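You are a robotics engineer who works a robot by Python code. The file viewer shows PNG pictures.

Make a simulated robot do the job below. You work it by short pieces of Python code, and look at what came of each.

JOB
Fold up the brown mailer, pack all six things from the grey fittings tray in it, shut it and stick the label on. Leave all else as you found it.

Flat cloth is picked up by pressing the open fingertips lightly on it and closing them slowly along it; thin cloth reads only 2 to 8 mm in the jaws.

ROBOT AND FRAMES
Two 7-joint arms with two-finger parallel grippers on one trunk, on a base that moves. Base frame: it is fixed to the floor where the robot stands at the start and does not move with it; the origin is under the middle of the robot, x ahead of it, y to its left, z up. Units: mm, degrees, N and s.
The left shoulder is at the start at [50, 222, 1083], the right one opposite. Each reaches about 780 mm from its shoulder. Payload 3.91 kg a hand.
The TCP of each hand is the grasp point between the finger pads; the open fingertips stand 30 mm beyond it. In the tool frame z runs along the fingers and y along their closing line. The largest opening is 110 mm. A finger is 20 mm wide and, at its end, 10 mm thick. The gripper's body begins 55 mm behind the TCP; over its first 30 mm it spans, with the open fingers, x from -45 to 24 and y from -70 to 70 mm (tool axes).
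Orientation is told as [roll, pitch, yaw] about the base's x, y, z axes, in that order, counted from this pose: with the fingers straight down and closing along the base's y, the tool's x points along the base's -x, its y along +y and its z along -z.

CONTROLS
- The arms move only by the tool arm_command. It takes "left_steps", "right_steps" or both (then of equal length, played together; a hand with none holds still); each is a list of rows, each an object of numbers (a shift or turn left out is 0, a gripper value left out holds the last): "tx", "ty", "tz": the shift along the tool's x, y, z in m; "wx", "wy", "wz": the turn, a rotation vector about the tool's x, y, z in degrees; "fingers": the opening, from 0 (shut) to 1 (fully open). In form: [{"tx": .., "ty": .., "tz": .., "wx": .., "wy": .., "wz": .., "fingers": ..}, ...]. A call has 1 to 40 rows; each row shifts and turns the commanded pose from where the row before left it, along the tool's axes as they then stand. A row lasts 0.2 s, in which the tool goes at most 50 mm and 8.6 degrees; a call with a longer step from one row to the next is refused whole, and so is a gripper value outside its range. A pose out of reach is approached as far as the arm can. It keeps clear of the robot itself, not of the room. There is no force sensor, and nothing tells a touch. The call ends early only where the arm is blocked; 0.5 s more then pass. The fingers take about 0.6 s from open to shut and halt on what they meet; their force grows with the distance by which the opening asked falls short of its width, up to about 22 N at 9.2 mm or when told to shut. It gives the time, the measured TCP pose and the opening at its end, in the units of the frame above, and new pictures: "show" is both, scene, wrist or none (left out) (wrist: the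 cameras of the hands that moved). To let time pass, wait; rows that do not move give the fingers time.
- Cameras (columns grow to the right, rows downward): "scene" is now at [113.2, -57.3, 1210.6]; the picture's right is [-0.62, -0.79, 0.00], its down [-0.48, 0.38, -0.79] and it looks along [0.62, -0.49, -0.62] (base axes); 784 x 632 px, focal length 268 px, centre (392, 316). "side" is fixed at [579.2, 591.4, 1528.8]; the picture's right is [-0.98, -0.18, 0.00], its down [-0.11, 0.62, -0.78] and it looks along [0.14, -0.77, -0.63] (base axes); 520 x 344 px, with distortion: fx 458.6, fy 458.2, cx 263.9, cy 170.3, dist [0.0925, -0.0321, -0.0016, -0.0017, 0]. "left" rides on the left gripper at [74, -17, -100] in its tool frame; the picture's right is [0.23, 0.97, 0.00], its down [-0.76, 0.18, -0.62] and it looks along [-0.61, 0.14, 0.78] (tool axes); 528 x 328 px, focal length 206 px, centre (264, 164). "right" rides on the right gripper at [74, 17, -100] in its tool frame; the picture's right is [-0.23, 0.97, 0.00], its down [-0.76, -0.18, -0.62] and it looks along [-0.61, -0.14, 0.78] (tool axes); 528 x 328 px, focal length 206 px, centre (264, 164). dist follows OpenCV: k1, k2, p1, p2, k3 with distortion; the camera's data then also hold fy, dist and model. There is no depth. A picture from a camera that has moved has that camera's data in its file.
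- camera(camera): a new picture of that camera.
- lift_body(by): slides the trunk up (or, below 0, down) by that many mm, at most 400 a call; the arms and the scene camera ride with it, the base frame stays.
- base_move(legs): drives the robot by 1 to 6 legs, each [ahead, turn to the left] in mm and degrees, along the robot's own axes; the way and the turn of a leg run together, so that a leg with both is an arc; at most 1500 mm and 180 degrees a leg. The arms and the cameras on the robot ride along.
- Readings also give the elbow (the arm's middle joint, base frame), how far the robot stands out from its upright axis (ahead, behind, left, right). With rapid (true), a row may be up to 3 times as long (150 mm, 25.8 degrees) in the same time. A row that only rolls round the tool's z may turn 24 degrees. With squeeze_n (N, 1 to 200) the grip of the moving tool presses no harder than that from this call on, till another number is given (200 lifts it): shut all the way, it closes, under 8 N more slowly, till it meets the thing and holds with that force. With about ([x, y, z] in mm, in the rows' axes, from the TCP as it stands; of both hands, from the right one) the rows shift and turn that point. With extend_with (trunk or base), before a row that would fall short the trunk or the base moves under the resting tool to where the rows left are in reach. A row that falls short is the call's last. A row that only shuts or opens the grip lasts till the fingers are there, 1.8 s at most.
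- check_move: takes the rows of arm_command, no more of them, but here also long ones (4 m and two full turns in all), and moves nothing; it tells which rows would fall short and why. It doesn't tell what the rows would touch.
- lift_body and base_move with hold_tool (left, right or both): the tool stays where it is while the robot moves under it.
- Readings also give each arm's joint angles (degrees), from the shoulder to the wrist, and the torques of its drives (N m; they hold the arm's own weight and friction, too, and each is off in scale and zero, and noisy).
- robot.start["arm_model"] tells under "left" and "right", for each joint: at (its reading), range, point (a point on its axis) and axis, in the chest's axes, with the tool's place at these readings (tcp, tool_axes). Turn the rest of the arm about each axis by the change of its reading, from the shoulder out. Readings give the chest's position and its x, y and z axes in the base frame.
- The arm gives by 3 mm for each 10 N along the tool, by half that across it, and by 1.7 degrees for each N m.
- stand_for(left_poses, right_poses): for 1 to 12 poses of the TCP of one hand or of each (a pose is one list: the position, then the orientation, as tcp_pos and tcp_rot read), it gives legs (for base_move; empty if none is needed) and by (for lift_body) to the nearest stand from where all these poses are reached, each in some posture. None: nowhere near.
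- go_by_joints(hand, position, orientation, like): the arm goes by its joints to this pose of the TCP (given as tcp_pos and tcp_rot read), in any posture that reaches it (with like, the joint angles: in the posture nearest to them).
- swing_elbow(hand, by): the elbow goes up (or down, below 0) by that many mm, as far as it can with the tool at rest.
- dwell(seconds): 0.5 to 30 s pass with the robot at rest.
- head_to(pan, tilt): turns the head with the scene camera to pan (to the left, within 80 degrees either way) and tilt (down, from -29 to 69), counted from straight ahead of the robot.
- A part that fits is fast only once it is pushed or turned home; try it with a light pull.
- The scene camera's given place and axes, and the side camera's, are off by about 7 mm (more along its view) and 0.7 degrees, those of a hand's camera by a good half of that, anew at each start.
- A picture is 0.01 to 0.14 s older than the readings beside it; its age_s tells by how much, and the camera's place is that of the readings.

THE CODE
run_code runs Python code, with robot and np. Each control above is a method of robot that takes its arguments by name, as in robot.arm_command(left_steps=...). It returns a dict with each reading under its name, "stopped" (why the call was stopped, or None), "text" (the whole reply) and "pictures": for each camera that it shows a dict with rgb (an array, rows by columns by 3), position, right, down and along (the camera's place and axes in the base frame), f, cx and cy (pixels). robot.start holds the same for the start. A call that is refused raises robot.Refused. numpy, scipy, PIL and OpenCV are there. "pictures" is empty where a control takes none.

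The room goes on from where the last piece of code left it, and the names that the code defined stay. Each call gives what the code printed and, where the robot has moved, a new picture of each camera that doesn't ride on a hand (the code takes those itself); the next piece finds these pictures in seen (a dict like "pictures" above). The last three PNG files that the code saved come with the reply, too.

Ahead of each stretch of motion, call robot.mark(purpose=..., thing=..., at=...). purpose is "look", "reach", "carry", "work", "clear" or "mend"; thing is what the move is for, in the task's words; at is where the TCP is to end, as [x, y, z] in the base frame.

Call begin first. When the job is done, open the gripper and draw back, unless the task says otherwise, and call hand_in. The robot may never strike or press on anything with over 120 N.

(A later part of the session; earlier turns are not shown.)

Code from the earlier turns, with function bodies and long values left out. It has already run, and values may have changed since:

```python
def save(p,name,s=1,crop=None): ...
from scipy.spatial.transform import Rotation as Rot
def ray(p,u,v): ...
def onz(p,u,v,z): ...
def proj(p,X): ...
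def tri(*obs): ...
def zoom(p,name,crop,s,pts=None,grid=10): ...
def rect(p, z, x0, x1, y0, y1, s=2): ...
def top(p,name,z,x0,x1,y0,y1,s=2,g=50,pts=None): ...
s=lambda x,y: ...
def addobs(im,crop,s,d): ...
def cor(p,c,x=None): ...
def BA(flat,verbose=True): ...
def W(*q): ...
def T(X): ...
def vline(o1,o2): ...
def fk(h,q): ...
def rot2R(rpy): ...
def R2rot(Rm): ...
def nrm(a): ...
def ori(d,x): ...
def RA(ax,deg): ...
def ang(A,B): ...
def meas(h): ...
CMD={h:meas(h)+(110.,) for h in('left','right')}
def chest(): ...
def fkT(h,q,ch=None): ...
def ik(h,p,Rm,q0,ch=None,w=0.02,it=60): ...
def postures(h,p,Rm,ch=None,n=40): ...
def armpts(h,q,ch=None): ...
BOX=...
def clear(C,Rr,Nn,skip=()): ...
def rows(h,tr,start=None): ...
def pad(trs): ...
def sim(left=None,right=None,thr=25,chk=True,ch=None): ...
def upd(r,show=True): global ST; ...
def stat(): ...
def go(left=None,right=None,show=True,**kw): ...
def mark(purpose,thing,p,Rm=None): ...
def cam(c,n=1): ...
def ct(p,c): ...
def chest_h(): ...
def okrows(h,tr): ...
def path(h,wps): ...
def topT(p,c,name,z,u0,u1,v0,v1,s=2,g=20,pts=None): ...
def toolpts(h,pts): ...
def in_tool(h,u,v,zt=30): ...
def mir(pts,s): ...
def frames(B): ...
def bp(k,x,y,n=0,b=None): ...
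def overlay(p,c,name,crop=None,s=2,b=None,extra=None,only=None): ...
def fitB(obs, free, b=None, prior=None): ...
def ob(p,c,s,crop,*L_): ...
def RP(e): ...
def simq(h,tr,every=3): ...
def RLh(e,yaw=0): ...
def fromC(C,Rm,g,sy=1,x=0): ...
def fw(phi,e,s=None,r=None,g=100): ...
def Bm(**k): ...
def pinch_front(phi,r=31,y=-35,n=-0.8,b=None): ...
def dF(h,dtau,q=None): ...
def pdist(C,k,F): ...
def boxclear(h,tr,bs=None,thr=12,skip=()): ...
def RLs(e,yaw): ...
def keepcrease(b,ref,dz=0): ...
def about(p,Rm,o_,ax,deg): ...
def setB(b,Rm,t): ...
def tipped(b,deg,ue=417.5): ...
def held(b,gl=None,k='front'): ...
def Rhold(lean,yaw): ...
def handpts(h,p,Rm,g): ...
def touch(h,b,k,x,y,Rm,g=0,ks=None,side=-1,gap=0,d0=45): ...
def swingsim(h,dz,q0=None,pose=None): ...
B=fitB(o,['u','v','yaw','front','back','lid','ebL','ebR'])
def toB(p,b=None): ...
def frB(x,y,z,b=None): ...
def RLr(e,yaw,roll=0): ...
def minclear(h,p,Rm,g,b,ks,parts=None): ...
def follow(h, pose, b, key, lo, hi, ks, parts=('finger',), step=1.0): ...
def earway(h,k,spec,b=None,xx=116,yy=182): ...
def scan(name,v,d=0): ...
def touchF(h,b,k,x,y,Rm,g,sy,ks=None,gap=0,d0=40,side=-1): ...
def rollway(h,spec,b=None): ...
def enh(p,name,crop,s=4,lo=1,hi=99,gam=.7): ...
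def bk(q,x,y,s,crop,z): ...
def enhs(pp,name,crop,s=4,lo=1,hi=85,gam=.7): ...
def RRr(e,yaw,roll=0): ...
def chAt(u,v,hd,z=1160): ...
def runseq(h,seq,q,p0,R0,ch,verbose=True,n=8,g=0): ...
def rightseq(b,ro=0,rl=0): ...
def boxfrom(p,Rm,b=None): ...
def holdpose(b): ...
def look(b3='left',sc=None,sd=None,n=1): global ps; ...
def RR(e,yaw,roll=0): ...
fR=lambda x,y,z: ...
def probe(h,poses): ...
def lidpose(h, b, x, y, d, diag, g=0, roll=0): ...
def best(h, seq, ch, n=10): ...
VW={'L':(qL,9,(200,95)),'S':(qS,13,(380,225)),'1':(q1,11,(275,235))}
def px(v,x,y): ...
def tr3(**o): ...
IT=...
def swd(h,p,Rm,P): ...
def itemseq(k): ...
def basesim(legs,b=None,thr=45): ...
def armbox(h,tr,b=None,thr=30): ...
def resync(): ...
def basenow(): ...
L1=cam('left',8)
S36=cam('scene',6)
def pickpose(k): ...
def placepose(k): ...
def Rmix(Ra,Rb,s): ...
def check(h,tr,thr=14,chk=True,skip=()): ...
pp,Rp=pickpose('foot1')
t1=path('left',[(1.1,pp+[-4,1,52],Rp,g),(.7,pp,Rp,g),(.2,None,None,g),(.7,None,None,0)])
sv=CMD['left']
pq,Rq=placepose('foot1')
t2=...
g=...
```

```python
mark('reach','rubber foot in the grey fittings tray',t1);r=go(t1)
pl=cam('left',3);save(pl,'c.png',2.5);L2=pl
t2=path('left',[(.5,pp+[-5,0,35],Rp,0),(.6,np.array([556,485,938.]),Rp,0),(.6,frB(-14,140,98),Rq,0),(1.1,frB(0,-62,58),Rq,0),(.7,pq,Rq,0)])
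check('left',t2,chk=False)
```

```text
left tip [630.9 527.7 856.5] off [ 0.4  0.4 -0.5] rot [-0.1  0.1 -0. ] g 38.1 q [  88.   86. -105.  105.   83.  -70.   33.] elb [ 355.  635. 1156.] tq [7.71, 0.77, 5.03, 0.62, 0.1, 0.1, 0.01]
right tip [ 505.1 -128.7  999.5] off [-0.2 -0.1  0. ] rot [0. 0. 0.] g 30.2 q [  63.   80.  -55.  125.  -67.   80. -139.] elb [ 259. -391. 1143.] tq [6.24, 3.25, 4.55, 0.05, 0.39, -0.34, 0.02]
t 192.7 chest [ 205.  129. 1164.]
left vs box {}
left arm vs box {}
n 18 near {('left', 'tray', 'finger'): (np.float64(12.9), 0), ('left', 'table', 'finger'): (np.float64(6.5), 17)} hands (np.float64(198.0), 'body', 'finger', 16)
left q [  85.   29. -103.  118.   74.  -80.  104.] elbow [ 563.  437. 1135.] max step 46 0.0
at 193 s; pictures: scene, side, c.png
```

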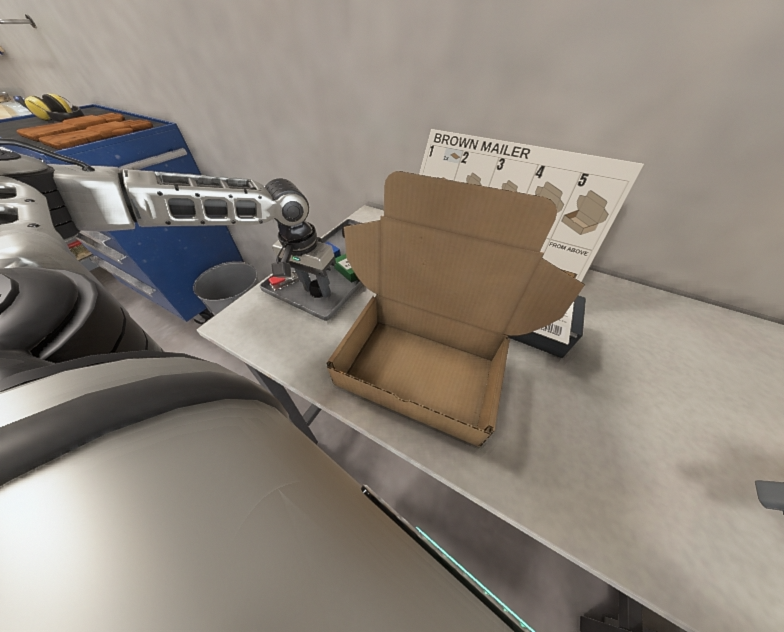

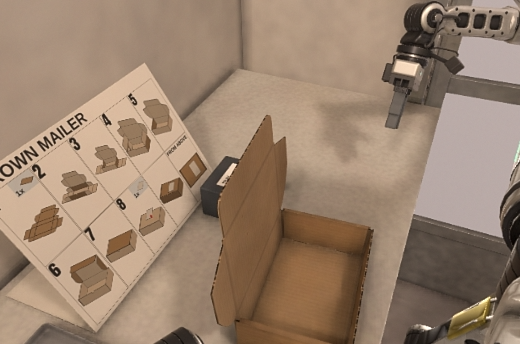

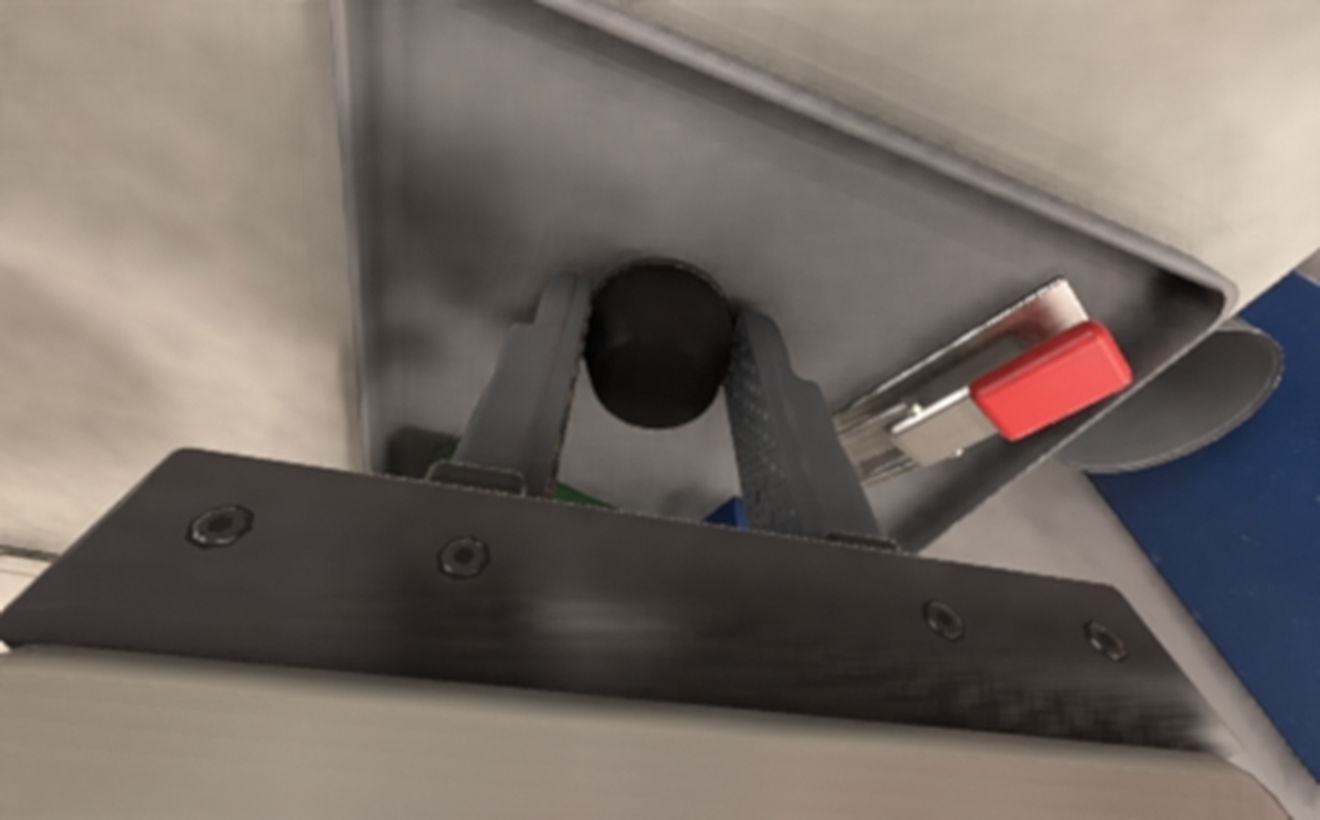

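```python
mark('carry','rubber foot from the grey fittings tray',t2);r=go(t2)
pl=cam('left',3);overlay(pl,'left','c.png',None,2.5)
VW['N']=(ct(L2,'left'),2.5,(0,0))
for nm,o in [('plate nr',dict(M=(886,182),T=(243,688),N=(1060,278))),('red top nr',dict(M=(897,272),T=(222,603),N=(1092,325))),('red top nl',dict(M=(980,362),T=(167,543),N=(1133,380))),('red top fl',dict(M=(822,465),T=(322,468),N=(1013,442))),('red top fr',dict(M=(748,368),T=(376,530),N=(975,397))),('lever end r',dict(M=(640,432),T=(500,512),N=(893,435)))]:
    print(nm,*tr3(**o))
print([onz(*px('N',*p),856).round(1) for p in[(1060,278),(835,415)]])
```

```text
left tip [563.7 158.5 856.5] off [-1.   1.8 -0.5] rot [-0.1  0.1 -0. ] g 38.2 q [  86.   29. -103.  118.   74.  -80.  105.] elb [ 565.  437. 1137.] tq [12.49, 0.52, 5.14, 1.41, -0.06, 0.0, 0.06]
right tip [ 505.3 -128.8  999.5] off [-0.1 -0.2  0. ] rot [0. 0. 0.] g 30.2 q [  66.   80.  -58.  125.  -66.   79. -139.] elb [ 260. -397. 1144.] tq [6.34, 3.03, 4.52, -0.02, 0.39, -0.35, 0.01]
t 196.7 chest [ 204.  130. 1162.]
plate nr [580.6 618.7 857.3] [0.4, 0.6, 0.6]
red top nr [585.1 622.5 871.9] [1.1, 0.5, 1.0]
red top nl [592.2 643.3 872.9] [0.2, 1.4, 1.3]
red top fl [619.1 630.9 875.3] [0.1, 0.7, 0.6]
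red top fr [610.3 610.2 874.5] [0.6, 0.9, 0.4]
lever end r [632.1 602.8 868.6] [0.3, 1.7, 1.9]
[array([581. , 620.8, 856. ]), array([642.2, 594.1, 856. ])]
at 197 s; pictures: scene, side, c.png
```

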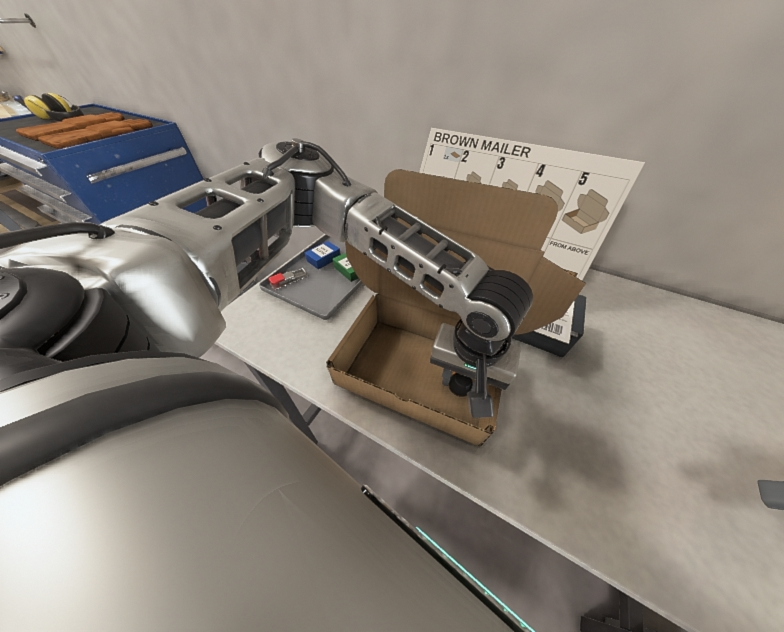

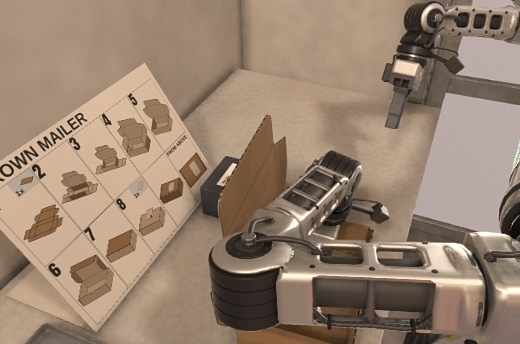

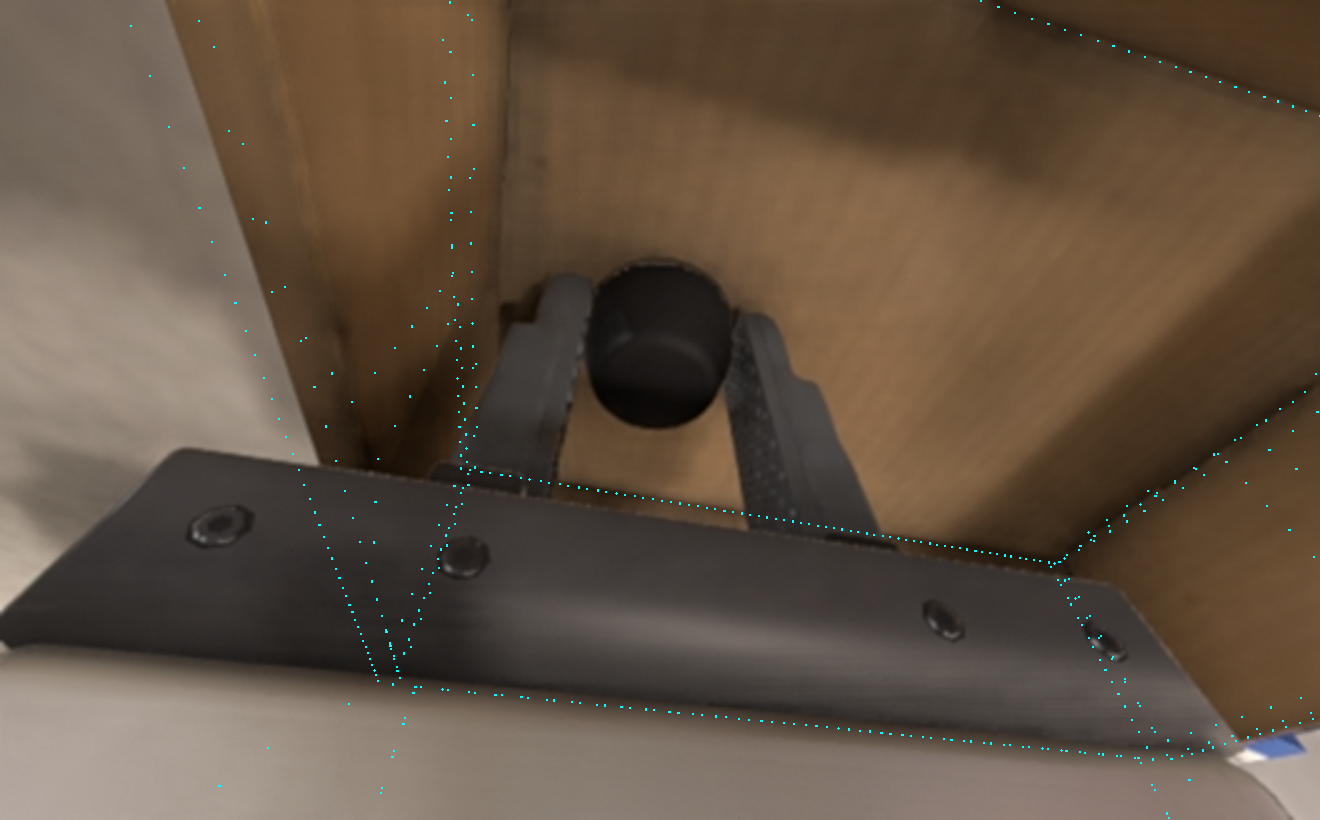

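```python
q=ct(pl,'left')
print('right foot',[bk(q,x,y,2.5,(0,0),853) for x,y in[(511,20),(505,180),(499,295)]])
print('right top outer',[bk(q,x,y,2.5,(0,0),929) for x,y in[(166,0),(240,230),(318,462)]],'inner',[bk(q,x,y,2.5,(0,0),929) for x,y in[(258,10),(310,240),(345,345)]])
print('left foot',[bk(q,x,y,2.5,(0,0),853) for x,y in[(1062,548),(1180,478),(1315,385)]])
print('front',[bk(q,x,y,2.5,(0,0),853) for x,y in[(995,8),(1310,112)]])
print(toB(meas('left')[0]))
```

```text
right foot [array([ -58.5, -115. ,    0. ]), array([ -27.8, -115.2,    0. ]), array([   3.7, -115.9,    0. ])]
right top outer [array([ -66.1, -123.1,   76. ]), array([ -48.1, -123.3,   76. ]), array([ -12.9, -123.2,   76. ])] inner [array([ -67.1, -116.6,   76. ]), array([ -48.6, -116.9,   76. ]), array([ -35.9, -115.8,   76. ])]
left foot [array([ 70.6, 121.9,   0. ]), array([ 20.6, 128.3,   0. ]), array([-25.2, 128. ,   0. ])]
front [array([-81.8, -26.2,   0. ]), array([-82.1,  48.6,   0. ])]
[  1.18 -72.07   3.51]
at 197 s; pictures: none, as the robot has not moved
```

```python
overlay(S36,'scene','a.png',(315,280,525,455),7,only=['base','front','outL','outR','topL','topR','back'])
zoom(S36,'b.png',(315,280,525,455),7,grid=10)
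```

```text
at 197 s; pictures: a.png, b.png
```

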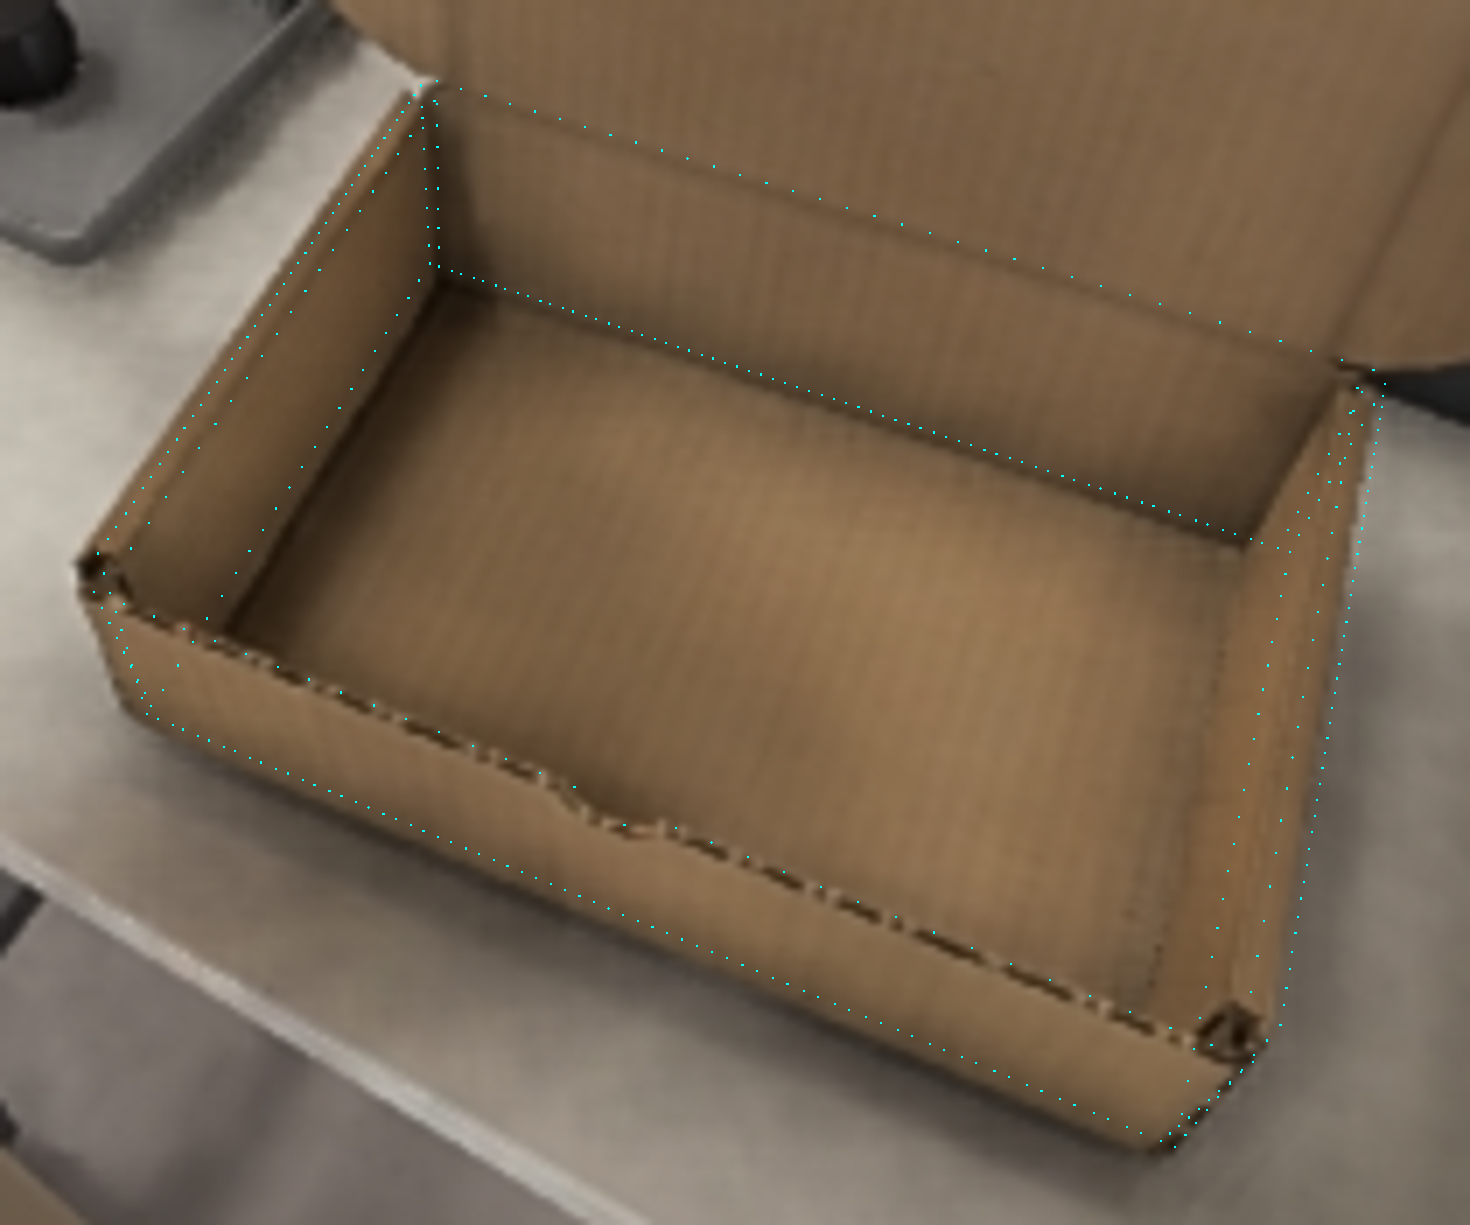

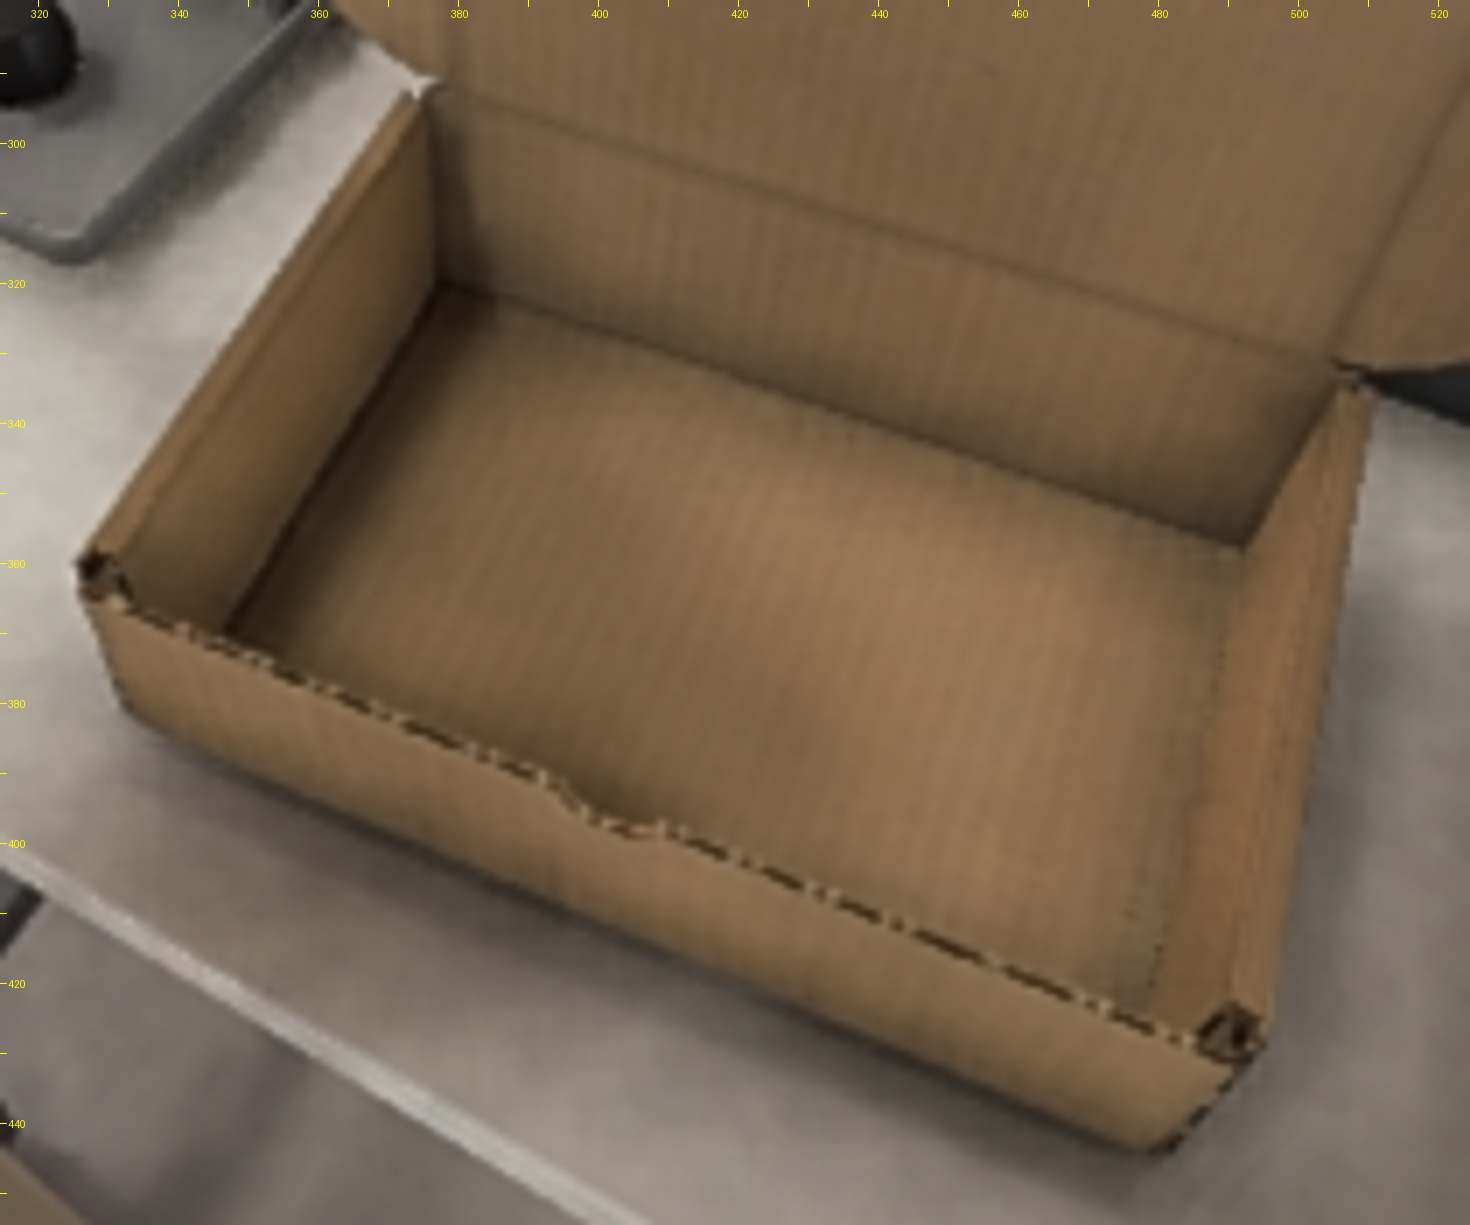

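```python
q=ct(S36,'scene');c_=(315,280)
print('floor corners',[bk(q,x,y,7,c_,853) for x,y in[(438,283),(1243,548)]],'left foot',[bk(q,x,y,7,c_,853) for x,y in[(230,628),(340,435)]],'right foot',[bk(q,x,y,7,c_,853) for x,y in[(1222,650),(1155,975)]])
print('outer bottom',[bk(q,x,y,7,c_,850) for x,y in[(126,712),(1160,1155)]])
print('tops outer L',[bk(q,x,y,7,c_,928) for x,y in[(85,555),(408,92)]],'R',[bk(q,x,y,7,c_,928) for x,y in[(1272,1015),(1375,395)]],'inner L',[bk(q,x,y,7,c_,928) for x,y in[(125,560),(422,100)]],'R',[bk(q,x,y,7,c_,928) for x,y in[(1232,1005),(1340,380)]])
print('notch',bk(q,607,822,7,c_,920),'front top',[bk(q,x,y,7,c_,924) for x,y in[(200,635),(1100,1005)]])
Rl,tl_=frames(B)['lid']
def onpanel(q,u,v,k,b=None):
    Rk,tk=frames(b or B)[k];o,d=ray(q,u,v);t=((tk-o)@Rk[:,2])/(d@Rk[:,2]);return ((o+t*d-tk)@Rk).round(1)
print('lid creases',[onpanel(q,315+x/7-.5,280+y/7-.5,'lid') for x,y in[(452,20),(456,85),(1338,345),(1465,70),(900,222)]])
```

```text
floor corners [array([ 75.9, 122.4,   0. ]), array([  78.2, -116.2,    0. ])] left foot [array([-52.3, 121.2,   0. ]), array([ 13.9, 123.5,   0. ])] right foot [array([  44.5, -116.4,    0. ]), array([ -46.6, -116.8,    0. ])]
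outer bottom [array([-82.4, 134.5,  -3. ]), array([ -83.7, -125.8,   -3. ])]
tops outer L [array([-84. , 129.9,  75. ]), array([ 77.3, 129.6,  75. ])] R [array([ -81.2, -126. ,   75. ]), array([  76.6, -125.9,   75. ])] inner L [array([-81.6, 121.2,  75. ]), array([ 76. , 124.7,  75. ])] R [array([ -82.3, -118.9,   75. ]), array([  77.9, -117.6,   75. ])]
notch [-92.    2.7  67. ] front top [array([-89.4,  98.4,  71. ]), array([-90.4, -96.8,  71. ])]
lid creases [array([178.4, 120.4,  -0. ]), array([156.3, 119.2,   0. ]), array([ 159.9, -115.2,    0. ]), array([ 245.2, -113.1,   -0. ]), array([156.2,  -6.7,  -0. ])]
at 197 s; pictures: none, as the robot has not moved
```

```python
c_=frB(-1.5,3.5,0);B.update(u=c_[0],v=c_[1])
IT['latch1'].update(c=(628.5,614.7),z=858.3,yaw=-24,dz=-.5);IT['foot2'].update(spot=(52,-70))
pq,Rq,_=CMD['left'];pp,Rp=pickpose('latch1');g=IT['latch1']['g']
t1=path('left',[(.5,pq+[0,2,0],Rq,46),(.5,pq+[-1,4,40],Rq,46),(.9,frB(-10,95,94),Rmix(Rq,Rp,.2),44),(.7,np.array([545,500,945.]),Rmix(Rq,Rp,.65),g),(.8,pp+[-3,-5,40],Rp,g),(.6,pp,Rp,g),(.2,None,None,g),(.6,None,None,0)])
check('left',t1)
```

```text
left slowed 1.13
left vs box {('inR', 'body'): (13.9, 0), ('inR', 'finger'): (4.5, 2), ('outR', 'finger'): (10.5, 2)}
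left arm vs box {}
n 28 near {('left', 'table', 'finger'): (np.float64(6.5), 0), ('left', 'tray', 'finger'): (np.float64(4.2), 23)} hands (np.float64(198.6), 'body', 'finger', 0)
left q [  90.   83. -106.   85.   90.  -80.  -15.] elbow [ 373.  628. 1156.] max step 46 4.1
every row is in reach
at 197 s; pictures: scene, side
```

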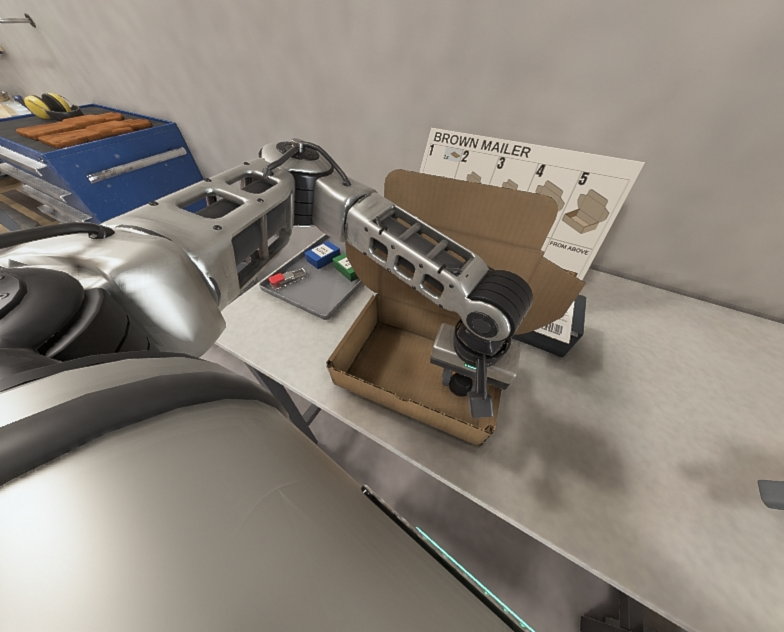

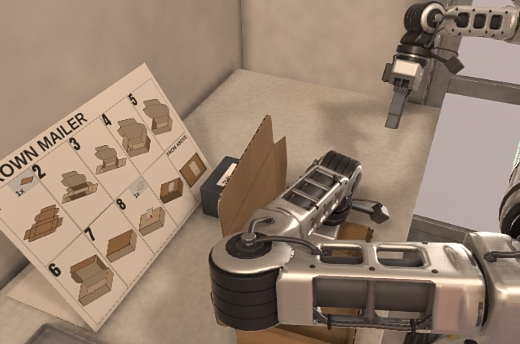

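```python
def release(g,shift=(0,0,0)): return [(.2,CMD['left'][0]+np.array(shift)*.4,CMD['left'][1],g),(.4,CMD['left'][0]+np.array(shift),CMD['left'][1],g)]
def run2(tr,n,m1,m2):
    mark(*m1,tr[:n]);r=go(tr[:n],show=False)
    if r['stopped']:return r
    mark(*m2,tr);return go(tr[n:])
t1=path('left',release(46,(0,2,0))+[(.5,pq+[-1,4,40],Rq,46),(1.0,frB(-10,95,94),Rmix(Rq,Rp,.2),44),(.8,np.array([545,500,945.]),Rmix(Rq,Rp,.65),g),(.8,pp+[-3,-5,40],Rp,g),(.6,pp,Rp,g),(.2,None,None,g),(.6,None,None,0)])
mark('reach','latch in the grey fittings tray',t1);r=go(t1)
pl=cam('left',3);save(pl,'c.png',2.5);L3=pl
```

```text
left tip [627.1 614.1 859. ] off [-1.4 -0.6  0.7] rot [-0.   0.1 -0.3] g 28.9 q [ 82.  83. -98.  85.  89. -80. -15.] elb [ 371.  627. 1154.] tq [8.21, 1.79, 5.36, -0.08, 0.01, -0.18, 0.08]
right tip [ 505.3 -128.8  999.4] off [-0.1 -0.2 -0.1] rot [0. 0. 0.] g 30.2 q [  65.   80.  -57.  125.  -67.   79. -139.] elb [ 259. -391. 1146.] tq [6.37, 2.83, 4.65, 0.1, 0.39, -0.33, 0.01]
t 202.8 chest [ 205.  129. 1165.]
at 203 s; pictures: scene, side, c.png
```

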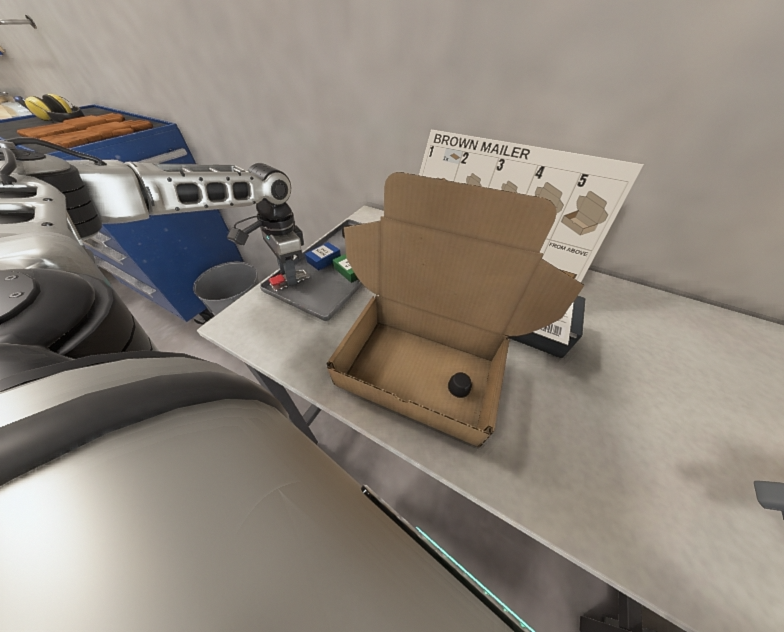

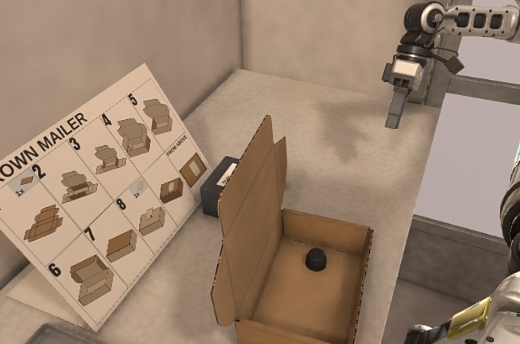

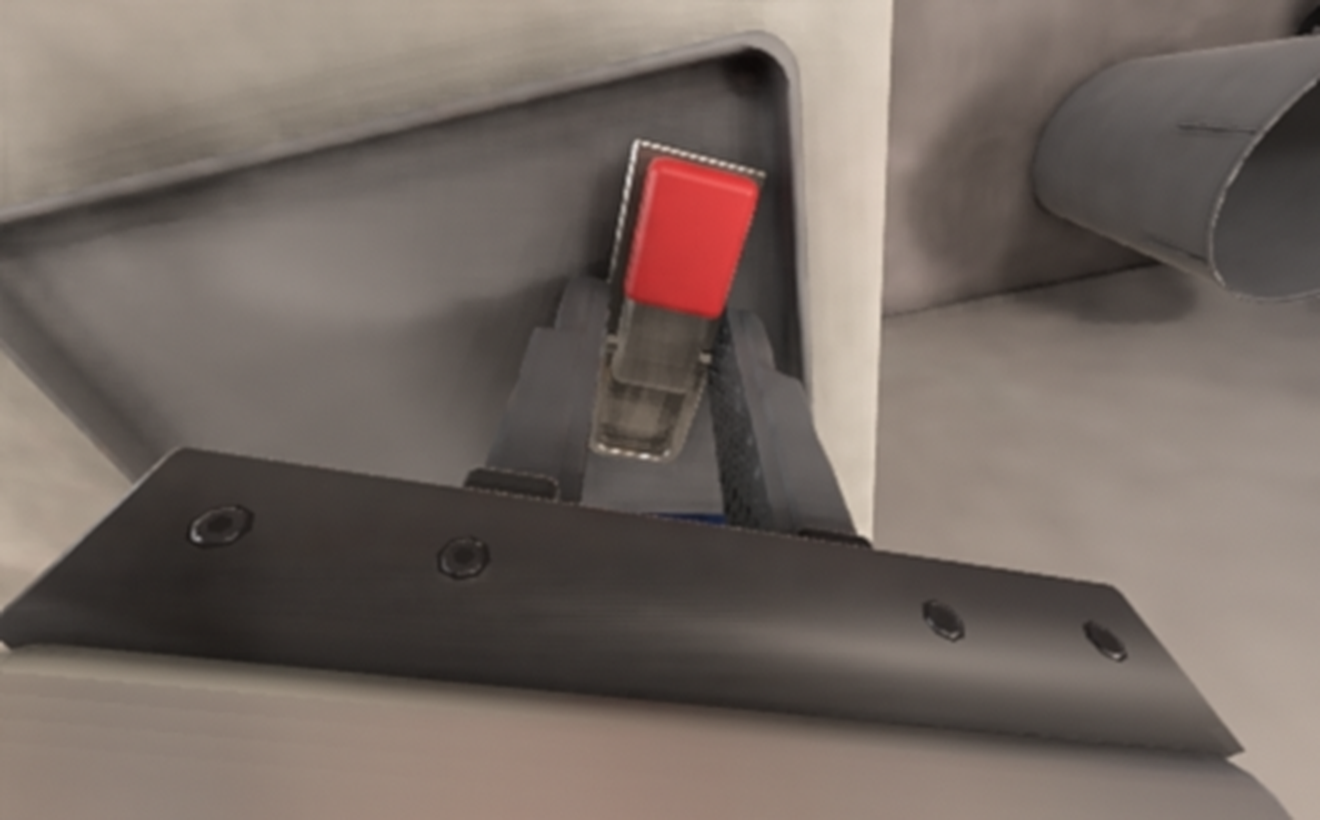

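```python
pq,Rq=placepose('latch1')
t2=path('left',[(.5,pp+[-2,-2,34],Rp,0),(.7,np.array([552,520,940.]),Rmix(Rp,Rq,.35),0),(.7,frB(-36,135,96),Rmix(Rp,Rq,.9),0),(.6,frB(-41,55,80),Rq,0),(.8,pq,Rq,0)])
check('left',t2)
for p,Rm,g in t2:print(toB(p).round(0),end=' ')
```

```text
left slowed 1.41
left vs box {}
left arm vs box {}
n 24 near {('left', 'table', 'finger'): (np.float64(7.2), 23), ('left', 'tray', 'finger'): (np.float64(10.2), 0)} hands (np.float64(313.5), 'wrist', 'body', 21)
left q [  79.   52. -100.  135.   73.  -88.    8.] elbow [ 502.  541. 1123.] max step 36 7.9
every row is in reach
[115. 371.  11.] [114. 371.  21.] [113. 370.  33.] [111. 369.  43.] [101. 360.  54.] [ 83. 344.  65.] [ 61. 324.  76.] [ 41. 301.  84.] [ 25. 279.  88.] [  9. 252.  91.] [ -7. 220.  93.] [-21. 187.  95.] [-32. 156.  96.] [-36. 131.  96.] [-38. 107.  94.] [-40.  84.  91.] [-41.  65.  86.] [-41.  56.  81.] [-41.  54.  73.] [-41.  52.  59.] [-42.  51.  42.] [-42.  51.  25.] [-42.  50.  12.] [-42.  50.   5.]
at 203 s; pictures: scene, side
```

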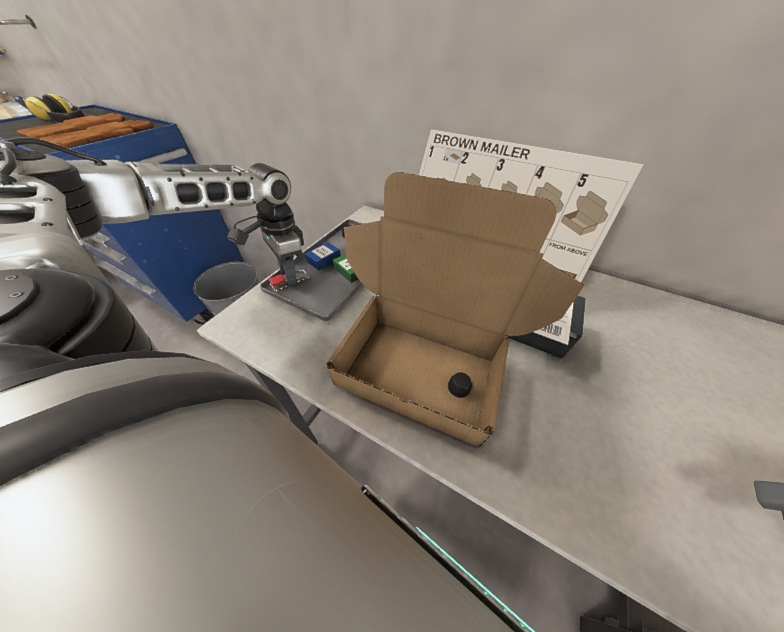

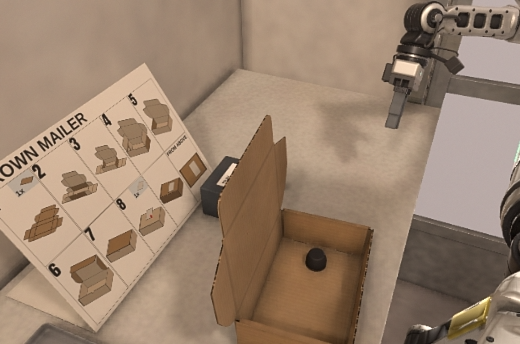

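```python
mark('carry','latch from the grey fittings tray',t2);r=go(t2)
pl=cam('left',3);overlay(pl,'left','c.png',None,2.5)
pq,Rq,_=CMD['left'];pp,Rp=pickpose('blue');g=IT['blue']['g']
t1=path('left',release(39)+[(.6,pq+[2,0,48],Rq,39),(.6,frB(-30,105,94),Rmix(Rq,Rp,.1),45),(1.0,np.array([575,520,945.]),Rmix(Rq,Rp,.6),g),(1.0,pp+[-14,0,48],Rp,g),(.6,pp,Rp,g),(.2,None,None,g),(.6,None,None,0)])
check('left',t1)
```

```text
left tip [506.1 280.  859.1] off [-0.1  1.4  1.3] rot [-0.2 -0.1 -0.1] g 28.9 q [ 78.  52. -99. 136.  72. -88.   8.] elb [ 499.  539. 1121.] tq [9.43, 1.41, 3.64, 1.94, -0.03, -0.14, 0.01]
right tip [ 505.3 -128.8  999.5] off [-0.1 -0.2  0. ] rot [0. 0. 0.] g 30.2 q [  66.   80.  -58.  125.  -66.   79. -139.] elb [ 259. -391. 1146.] tq [6.31, 2.74, 4.55, 0.06, 0.4, -0.36, 0.01]
t 208.0 chest [ 205.  130. 1165.]
left slowed 1.02
left vs box {('front', 'finger'): (9.0, 2), ('dL', 'body'): (10.1, 11)}
left arm vs box {}
n 27 near {('left', 'table', 'finger'): (np.float64(7.2), 0), ('left', 'tray', 'finger'): (np.float64(5.4), 26)} hands (np.float64(312.7), 'wrist', 'body', 4)
left q [ 80.  75. -95.  74.  94. -64.  -9.] elbow [ 410.  613. 1147.] max step 44 8.2
every row is in reach
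at 208 s; pictures: scene, side, c.png
```

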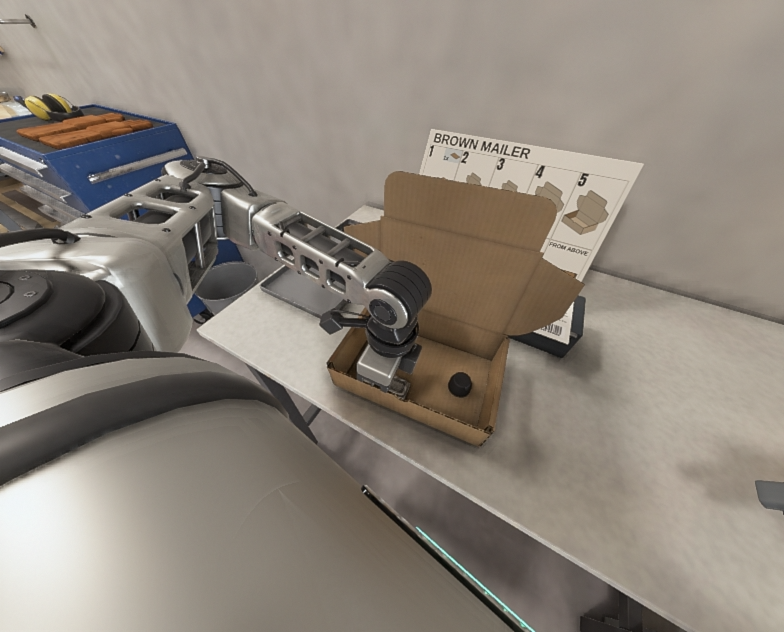

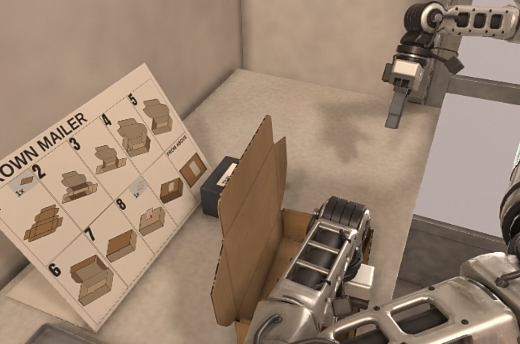

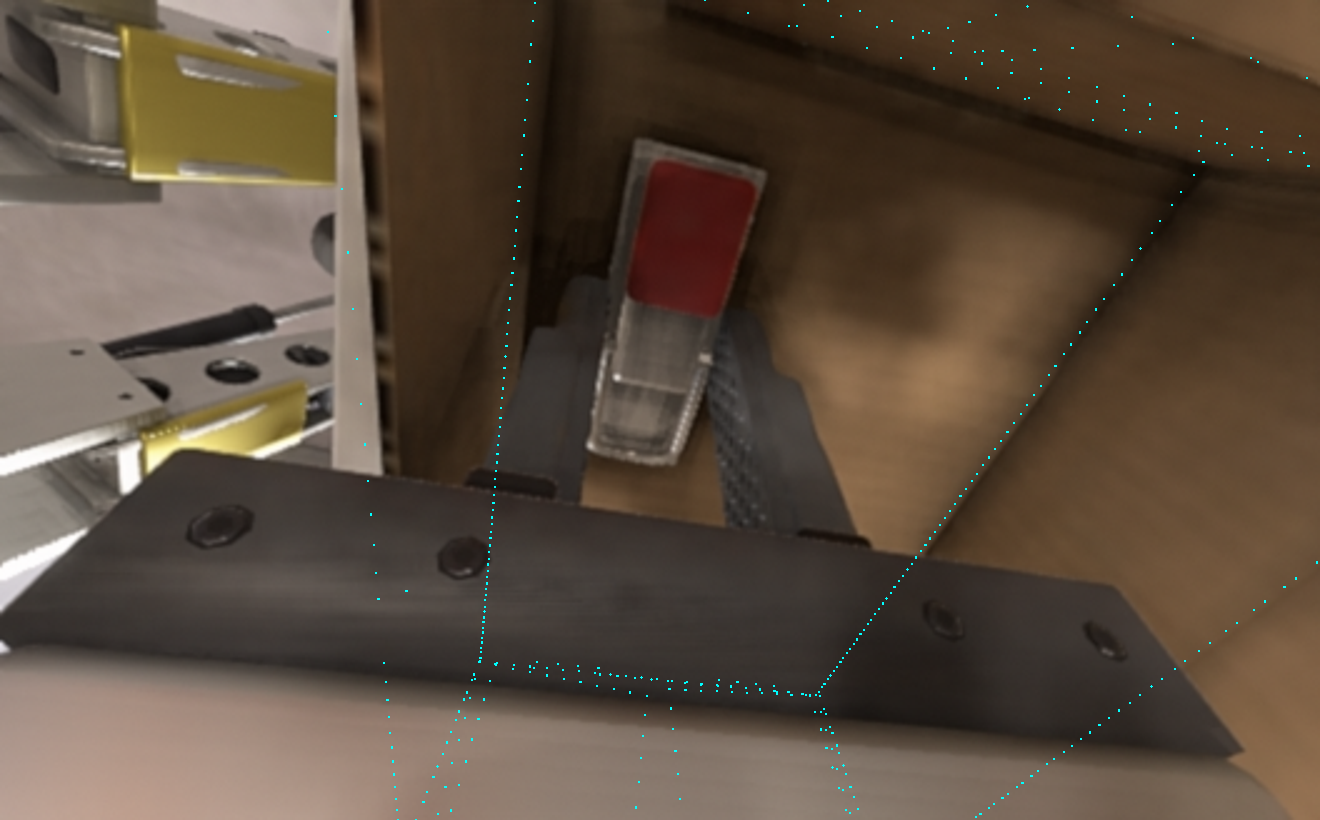

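```python
g=60
t1=path('left',release(38,(1,0,0))+[(.6,pq+[3,0,48],Rq,38),(.6,frB(-32,105,94),Rmix(Rq,Rp,.1),45),(1.0,np.array([556,525,945.]),Rmix(Rq,Rp,.6),g),(1.1,pp+[-12,2,44],Rp,g),(.6,pp,Rp,g),(.2,None,None,g),(.6,None,None,0)])
boxclear('left',t1,B,thr=14,skip=('base',))
mark('reach','blue carton in the grey fittings tray',t1);r=go(t1)
pl=cam('left',4);save(pl,'c.png',2.5);L4=pl
```

```text
left vs box {('front', 'finger'): (10.1, 1)}
left tip [732.5 596.9 859.4] off [-1.   1.6 -0.6] rot [ 0.2  0.  -0.2] g 49.3 q [ 78.  75. -93.  73.  93. -64. -10.] elb [ 411.  612. 1149.] tq [9.8, 1.83, 5.5, -0.33, 0.12, 0.11, 0.02]
right tip [ 505.3 -128.8  999.5] off [-0.1 -0.2  0. ] rot [0. 0. 0.] g 30.2 q [  64.   80.  -56.  125.  -67.   79. -139.] elb [ 259. -391. 1146.] tq [6.31, 2.99, 4.53, 0.11, 0.4, -0.32, 0.02]
t 214.4 chest [ 205.  129. 1167.]
at 214 s; pictures: scene, side, c.png
```

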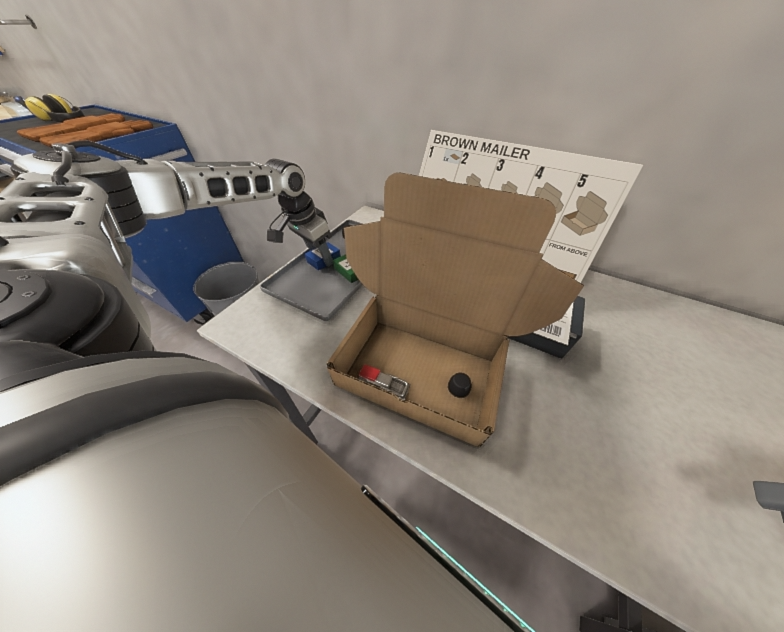

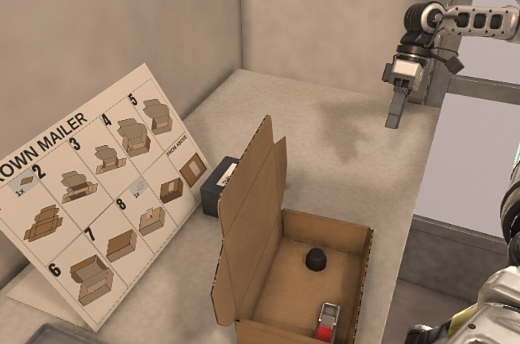

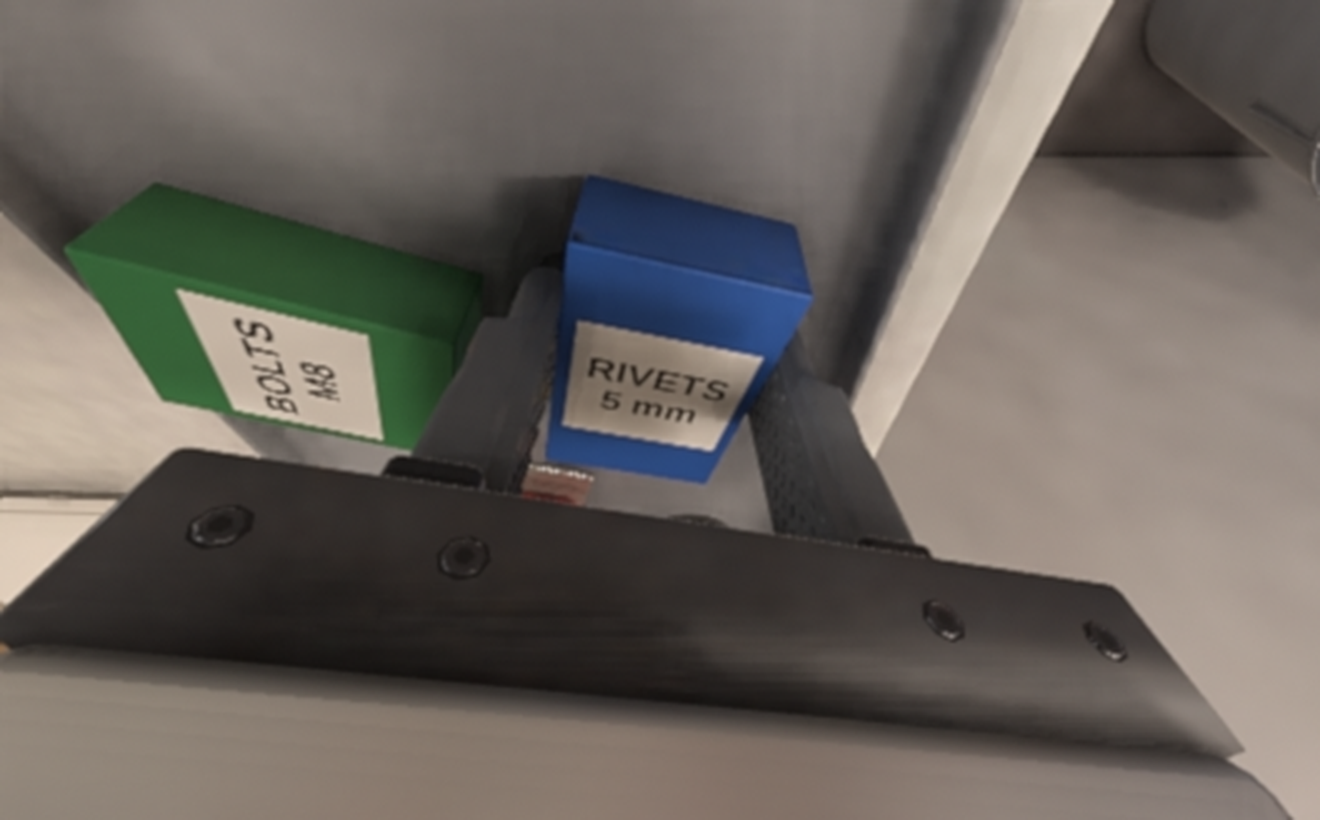

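```python
print(IT)
print(B)
stat()
```

```text
{'foot1': {'c': (630.5, 527.3), 'z': 857, 'yaw': 6, 'lean': 5, 'w': 41, 'spot': (2, -74), 'pyaw': 0, 'g': 62, 'gr': 52}, 'latch1': {'c': (628.5, 614.7), 'z': 858.3, 'yaw': -24, 'lean': -6, 'w': 24, 'spot': (-42, 50), 'pyaw': -90, 'g': 38, 'gr': 40, 'dz': -0.5}, 'blue': {'c': (733.5, 595.3), 'z': 860, 'yaw': -14, 'lean': 12, 'w': 49, 'spot': (36, -8), 'pyaw': 0, 'g': 64, 'gr': 59}, 'green': {'c': (730.5, 508.5), 'z': 860, 'yaw': -107.5, 'lean': 8, 'w': 50, 'spot': (36, 62), 'pyaw': 0, 'g': 70, 'gr': 60}, 'latch2': {'c': (838, 538), 'z': 857.5, 'yaw': -35, 'lean': 14, 'w': 24, 'spot': (-42, -52), 'pyaw': -90, 'g': 44, 'gr': 40}, 'foot2': {'c': (872, 612), 'z': 860, 'yaw': 24, 'lean': 24, 'w': 36, 'spot': (52, -70), 'pyaw': 0, 'g': 62, 'gr': 52}}
{'u': np.float64(553.1423675355109), 'v': np.float64(233.32403393888748), 'yaw': 6, 'z': 853.0, 'pitch': 0.0, 'roll': 0.0, 'front': 84, 'back': 87, 'lid': -0.17240364737444155, 'tuck': 0.0, 'efL': 90, 'ebL': 90, 'outL': 90, 'topL': 90, 'inL': 90, 'dL': 6, 'efR': 90, 'ebR': 90, 'outR': 90, 'topR': 90, 'inR': 90, 'dR': 0}
left tip [732.5 596.9 859.4] off [-1.   1.6 -0.6] rot [ 0.2  0.  -0.2] g 49.3 q [ 78.  75. -93.  73.  93. -64. -10.] elb [ 411.  612. 1149.] tq [9.8, 1.83, 5.5, -0.33, 0.12, 0.11, 0.02]
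right tip [ 505.3 -128.8  999.5] off [-0.1 -0.2  0. ] rot [0. 0. 0.] g 30.2 q [  64.   80.  -56.  125.  -67.   79. -139.] elb [ 259. -391. 1146.] tq [6.31, 2.99, 4.53, 0.11, 0.4, -0.32, 0.02]
t 214.4 chest [ 205.  129. 1167.]
at 214 s; pictures: none, as the robot has not moved
```

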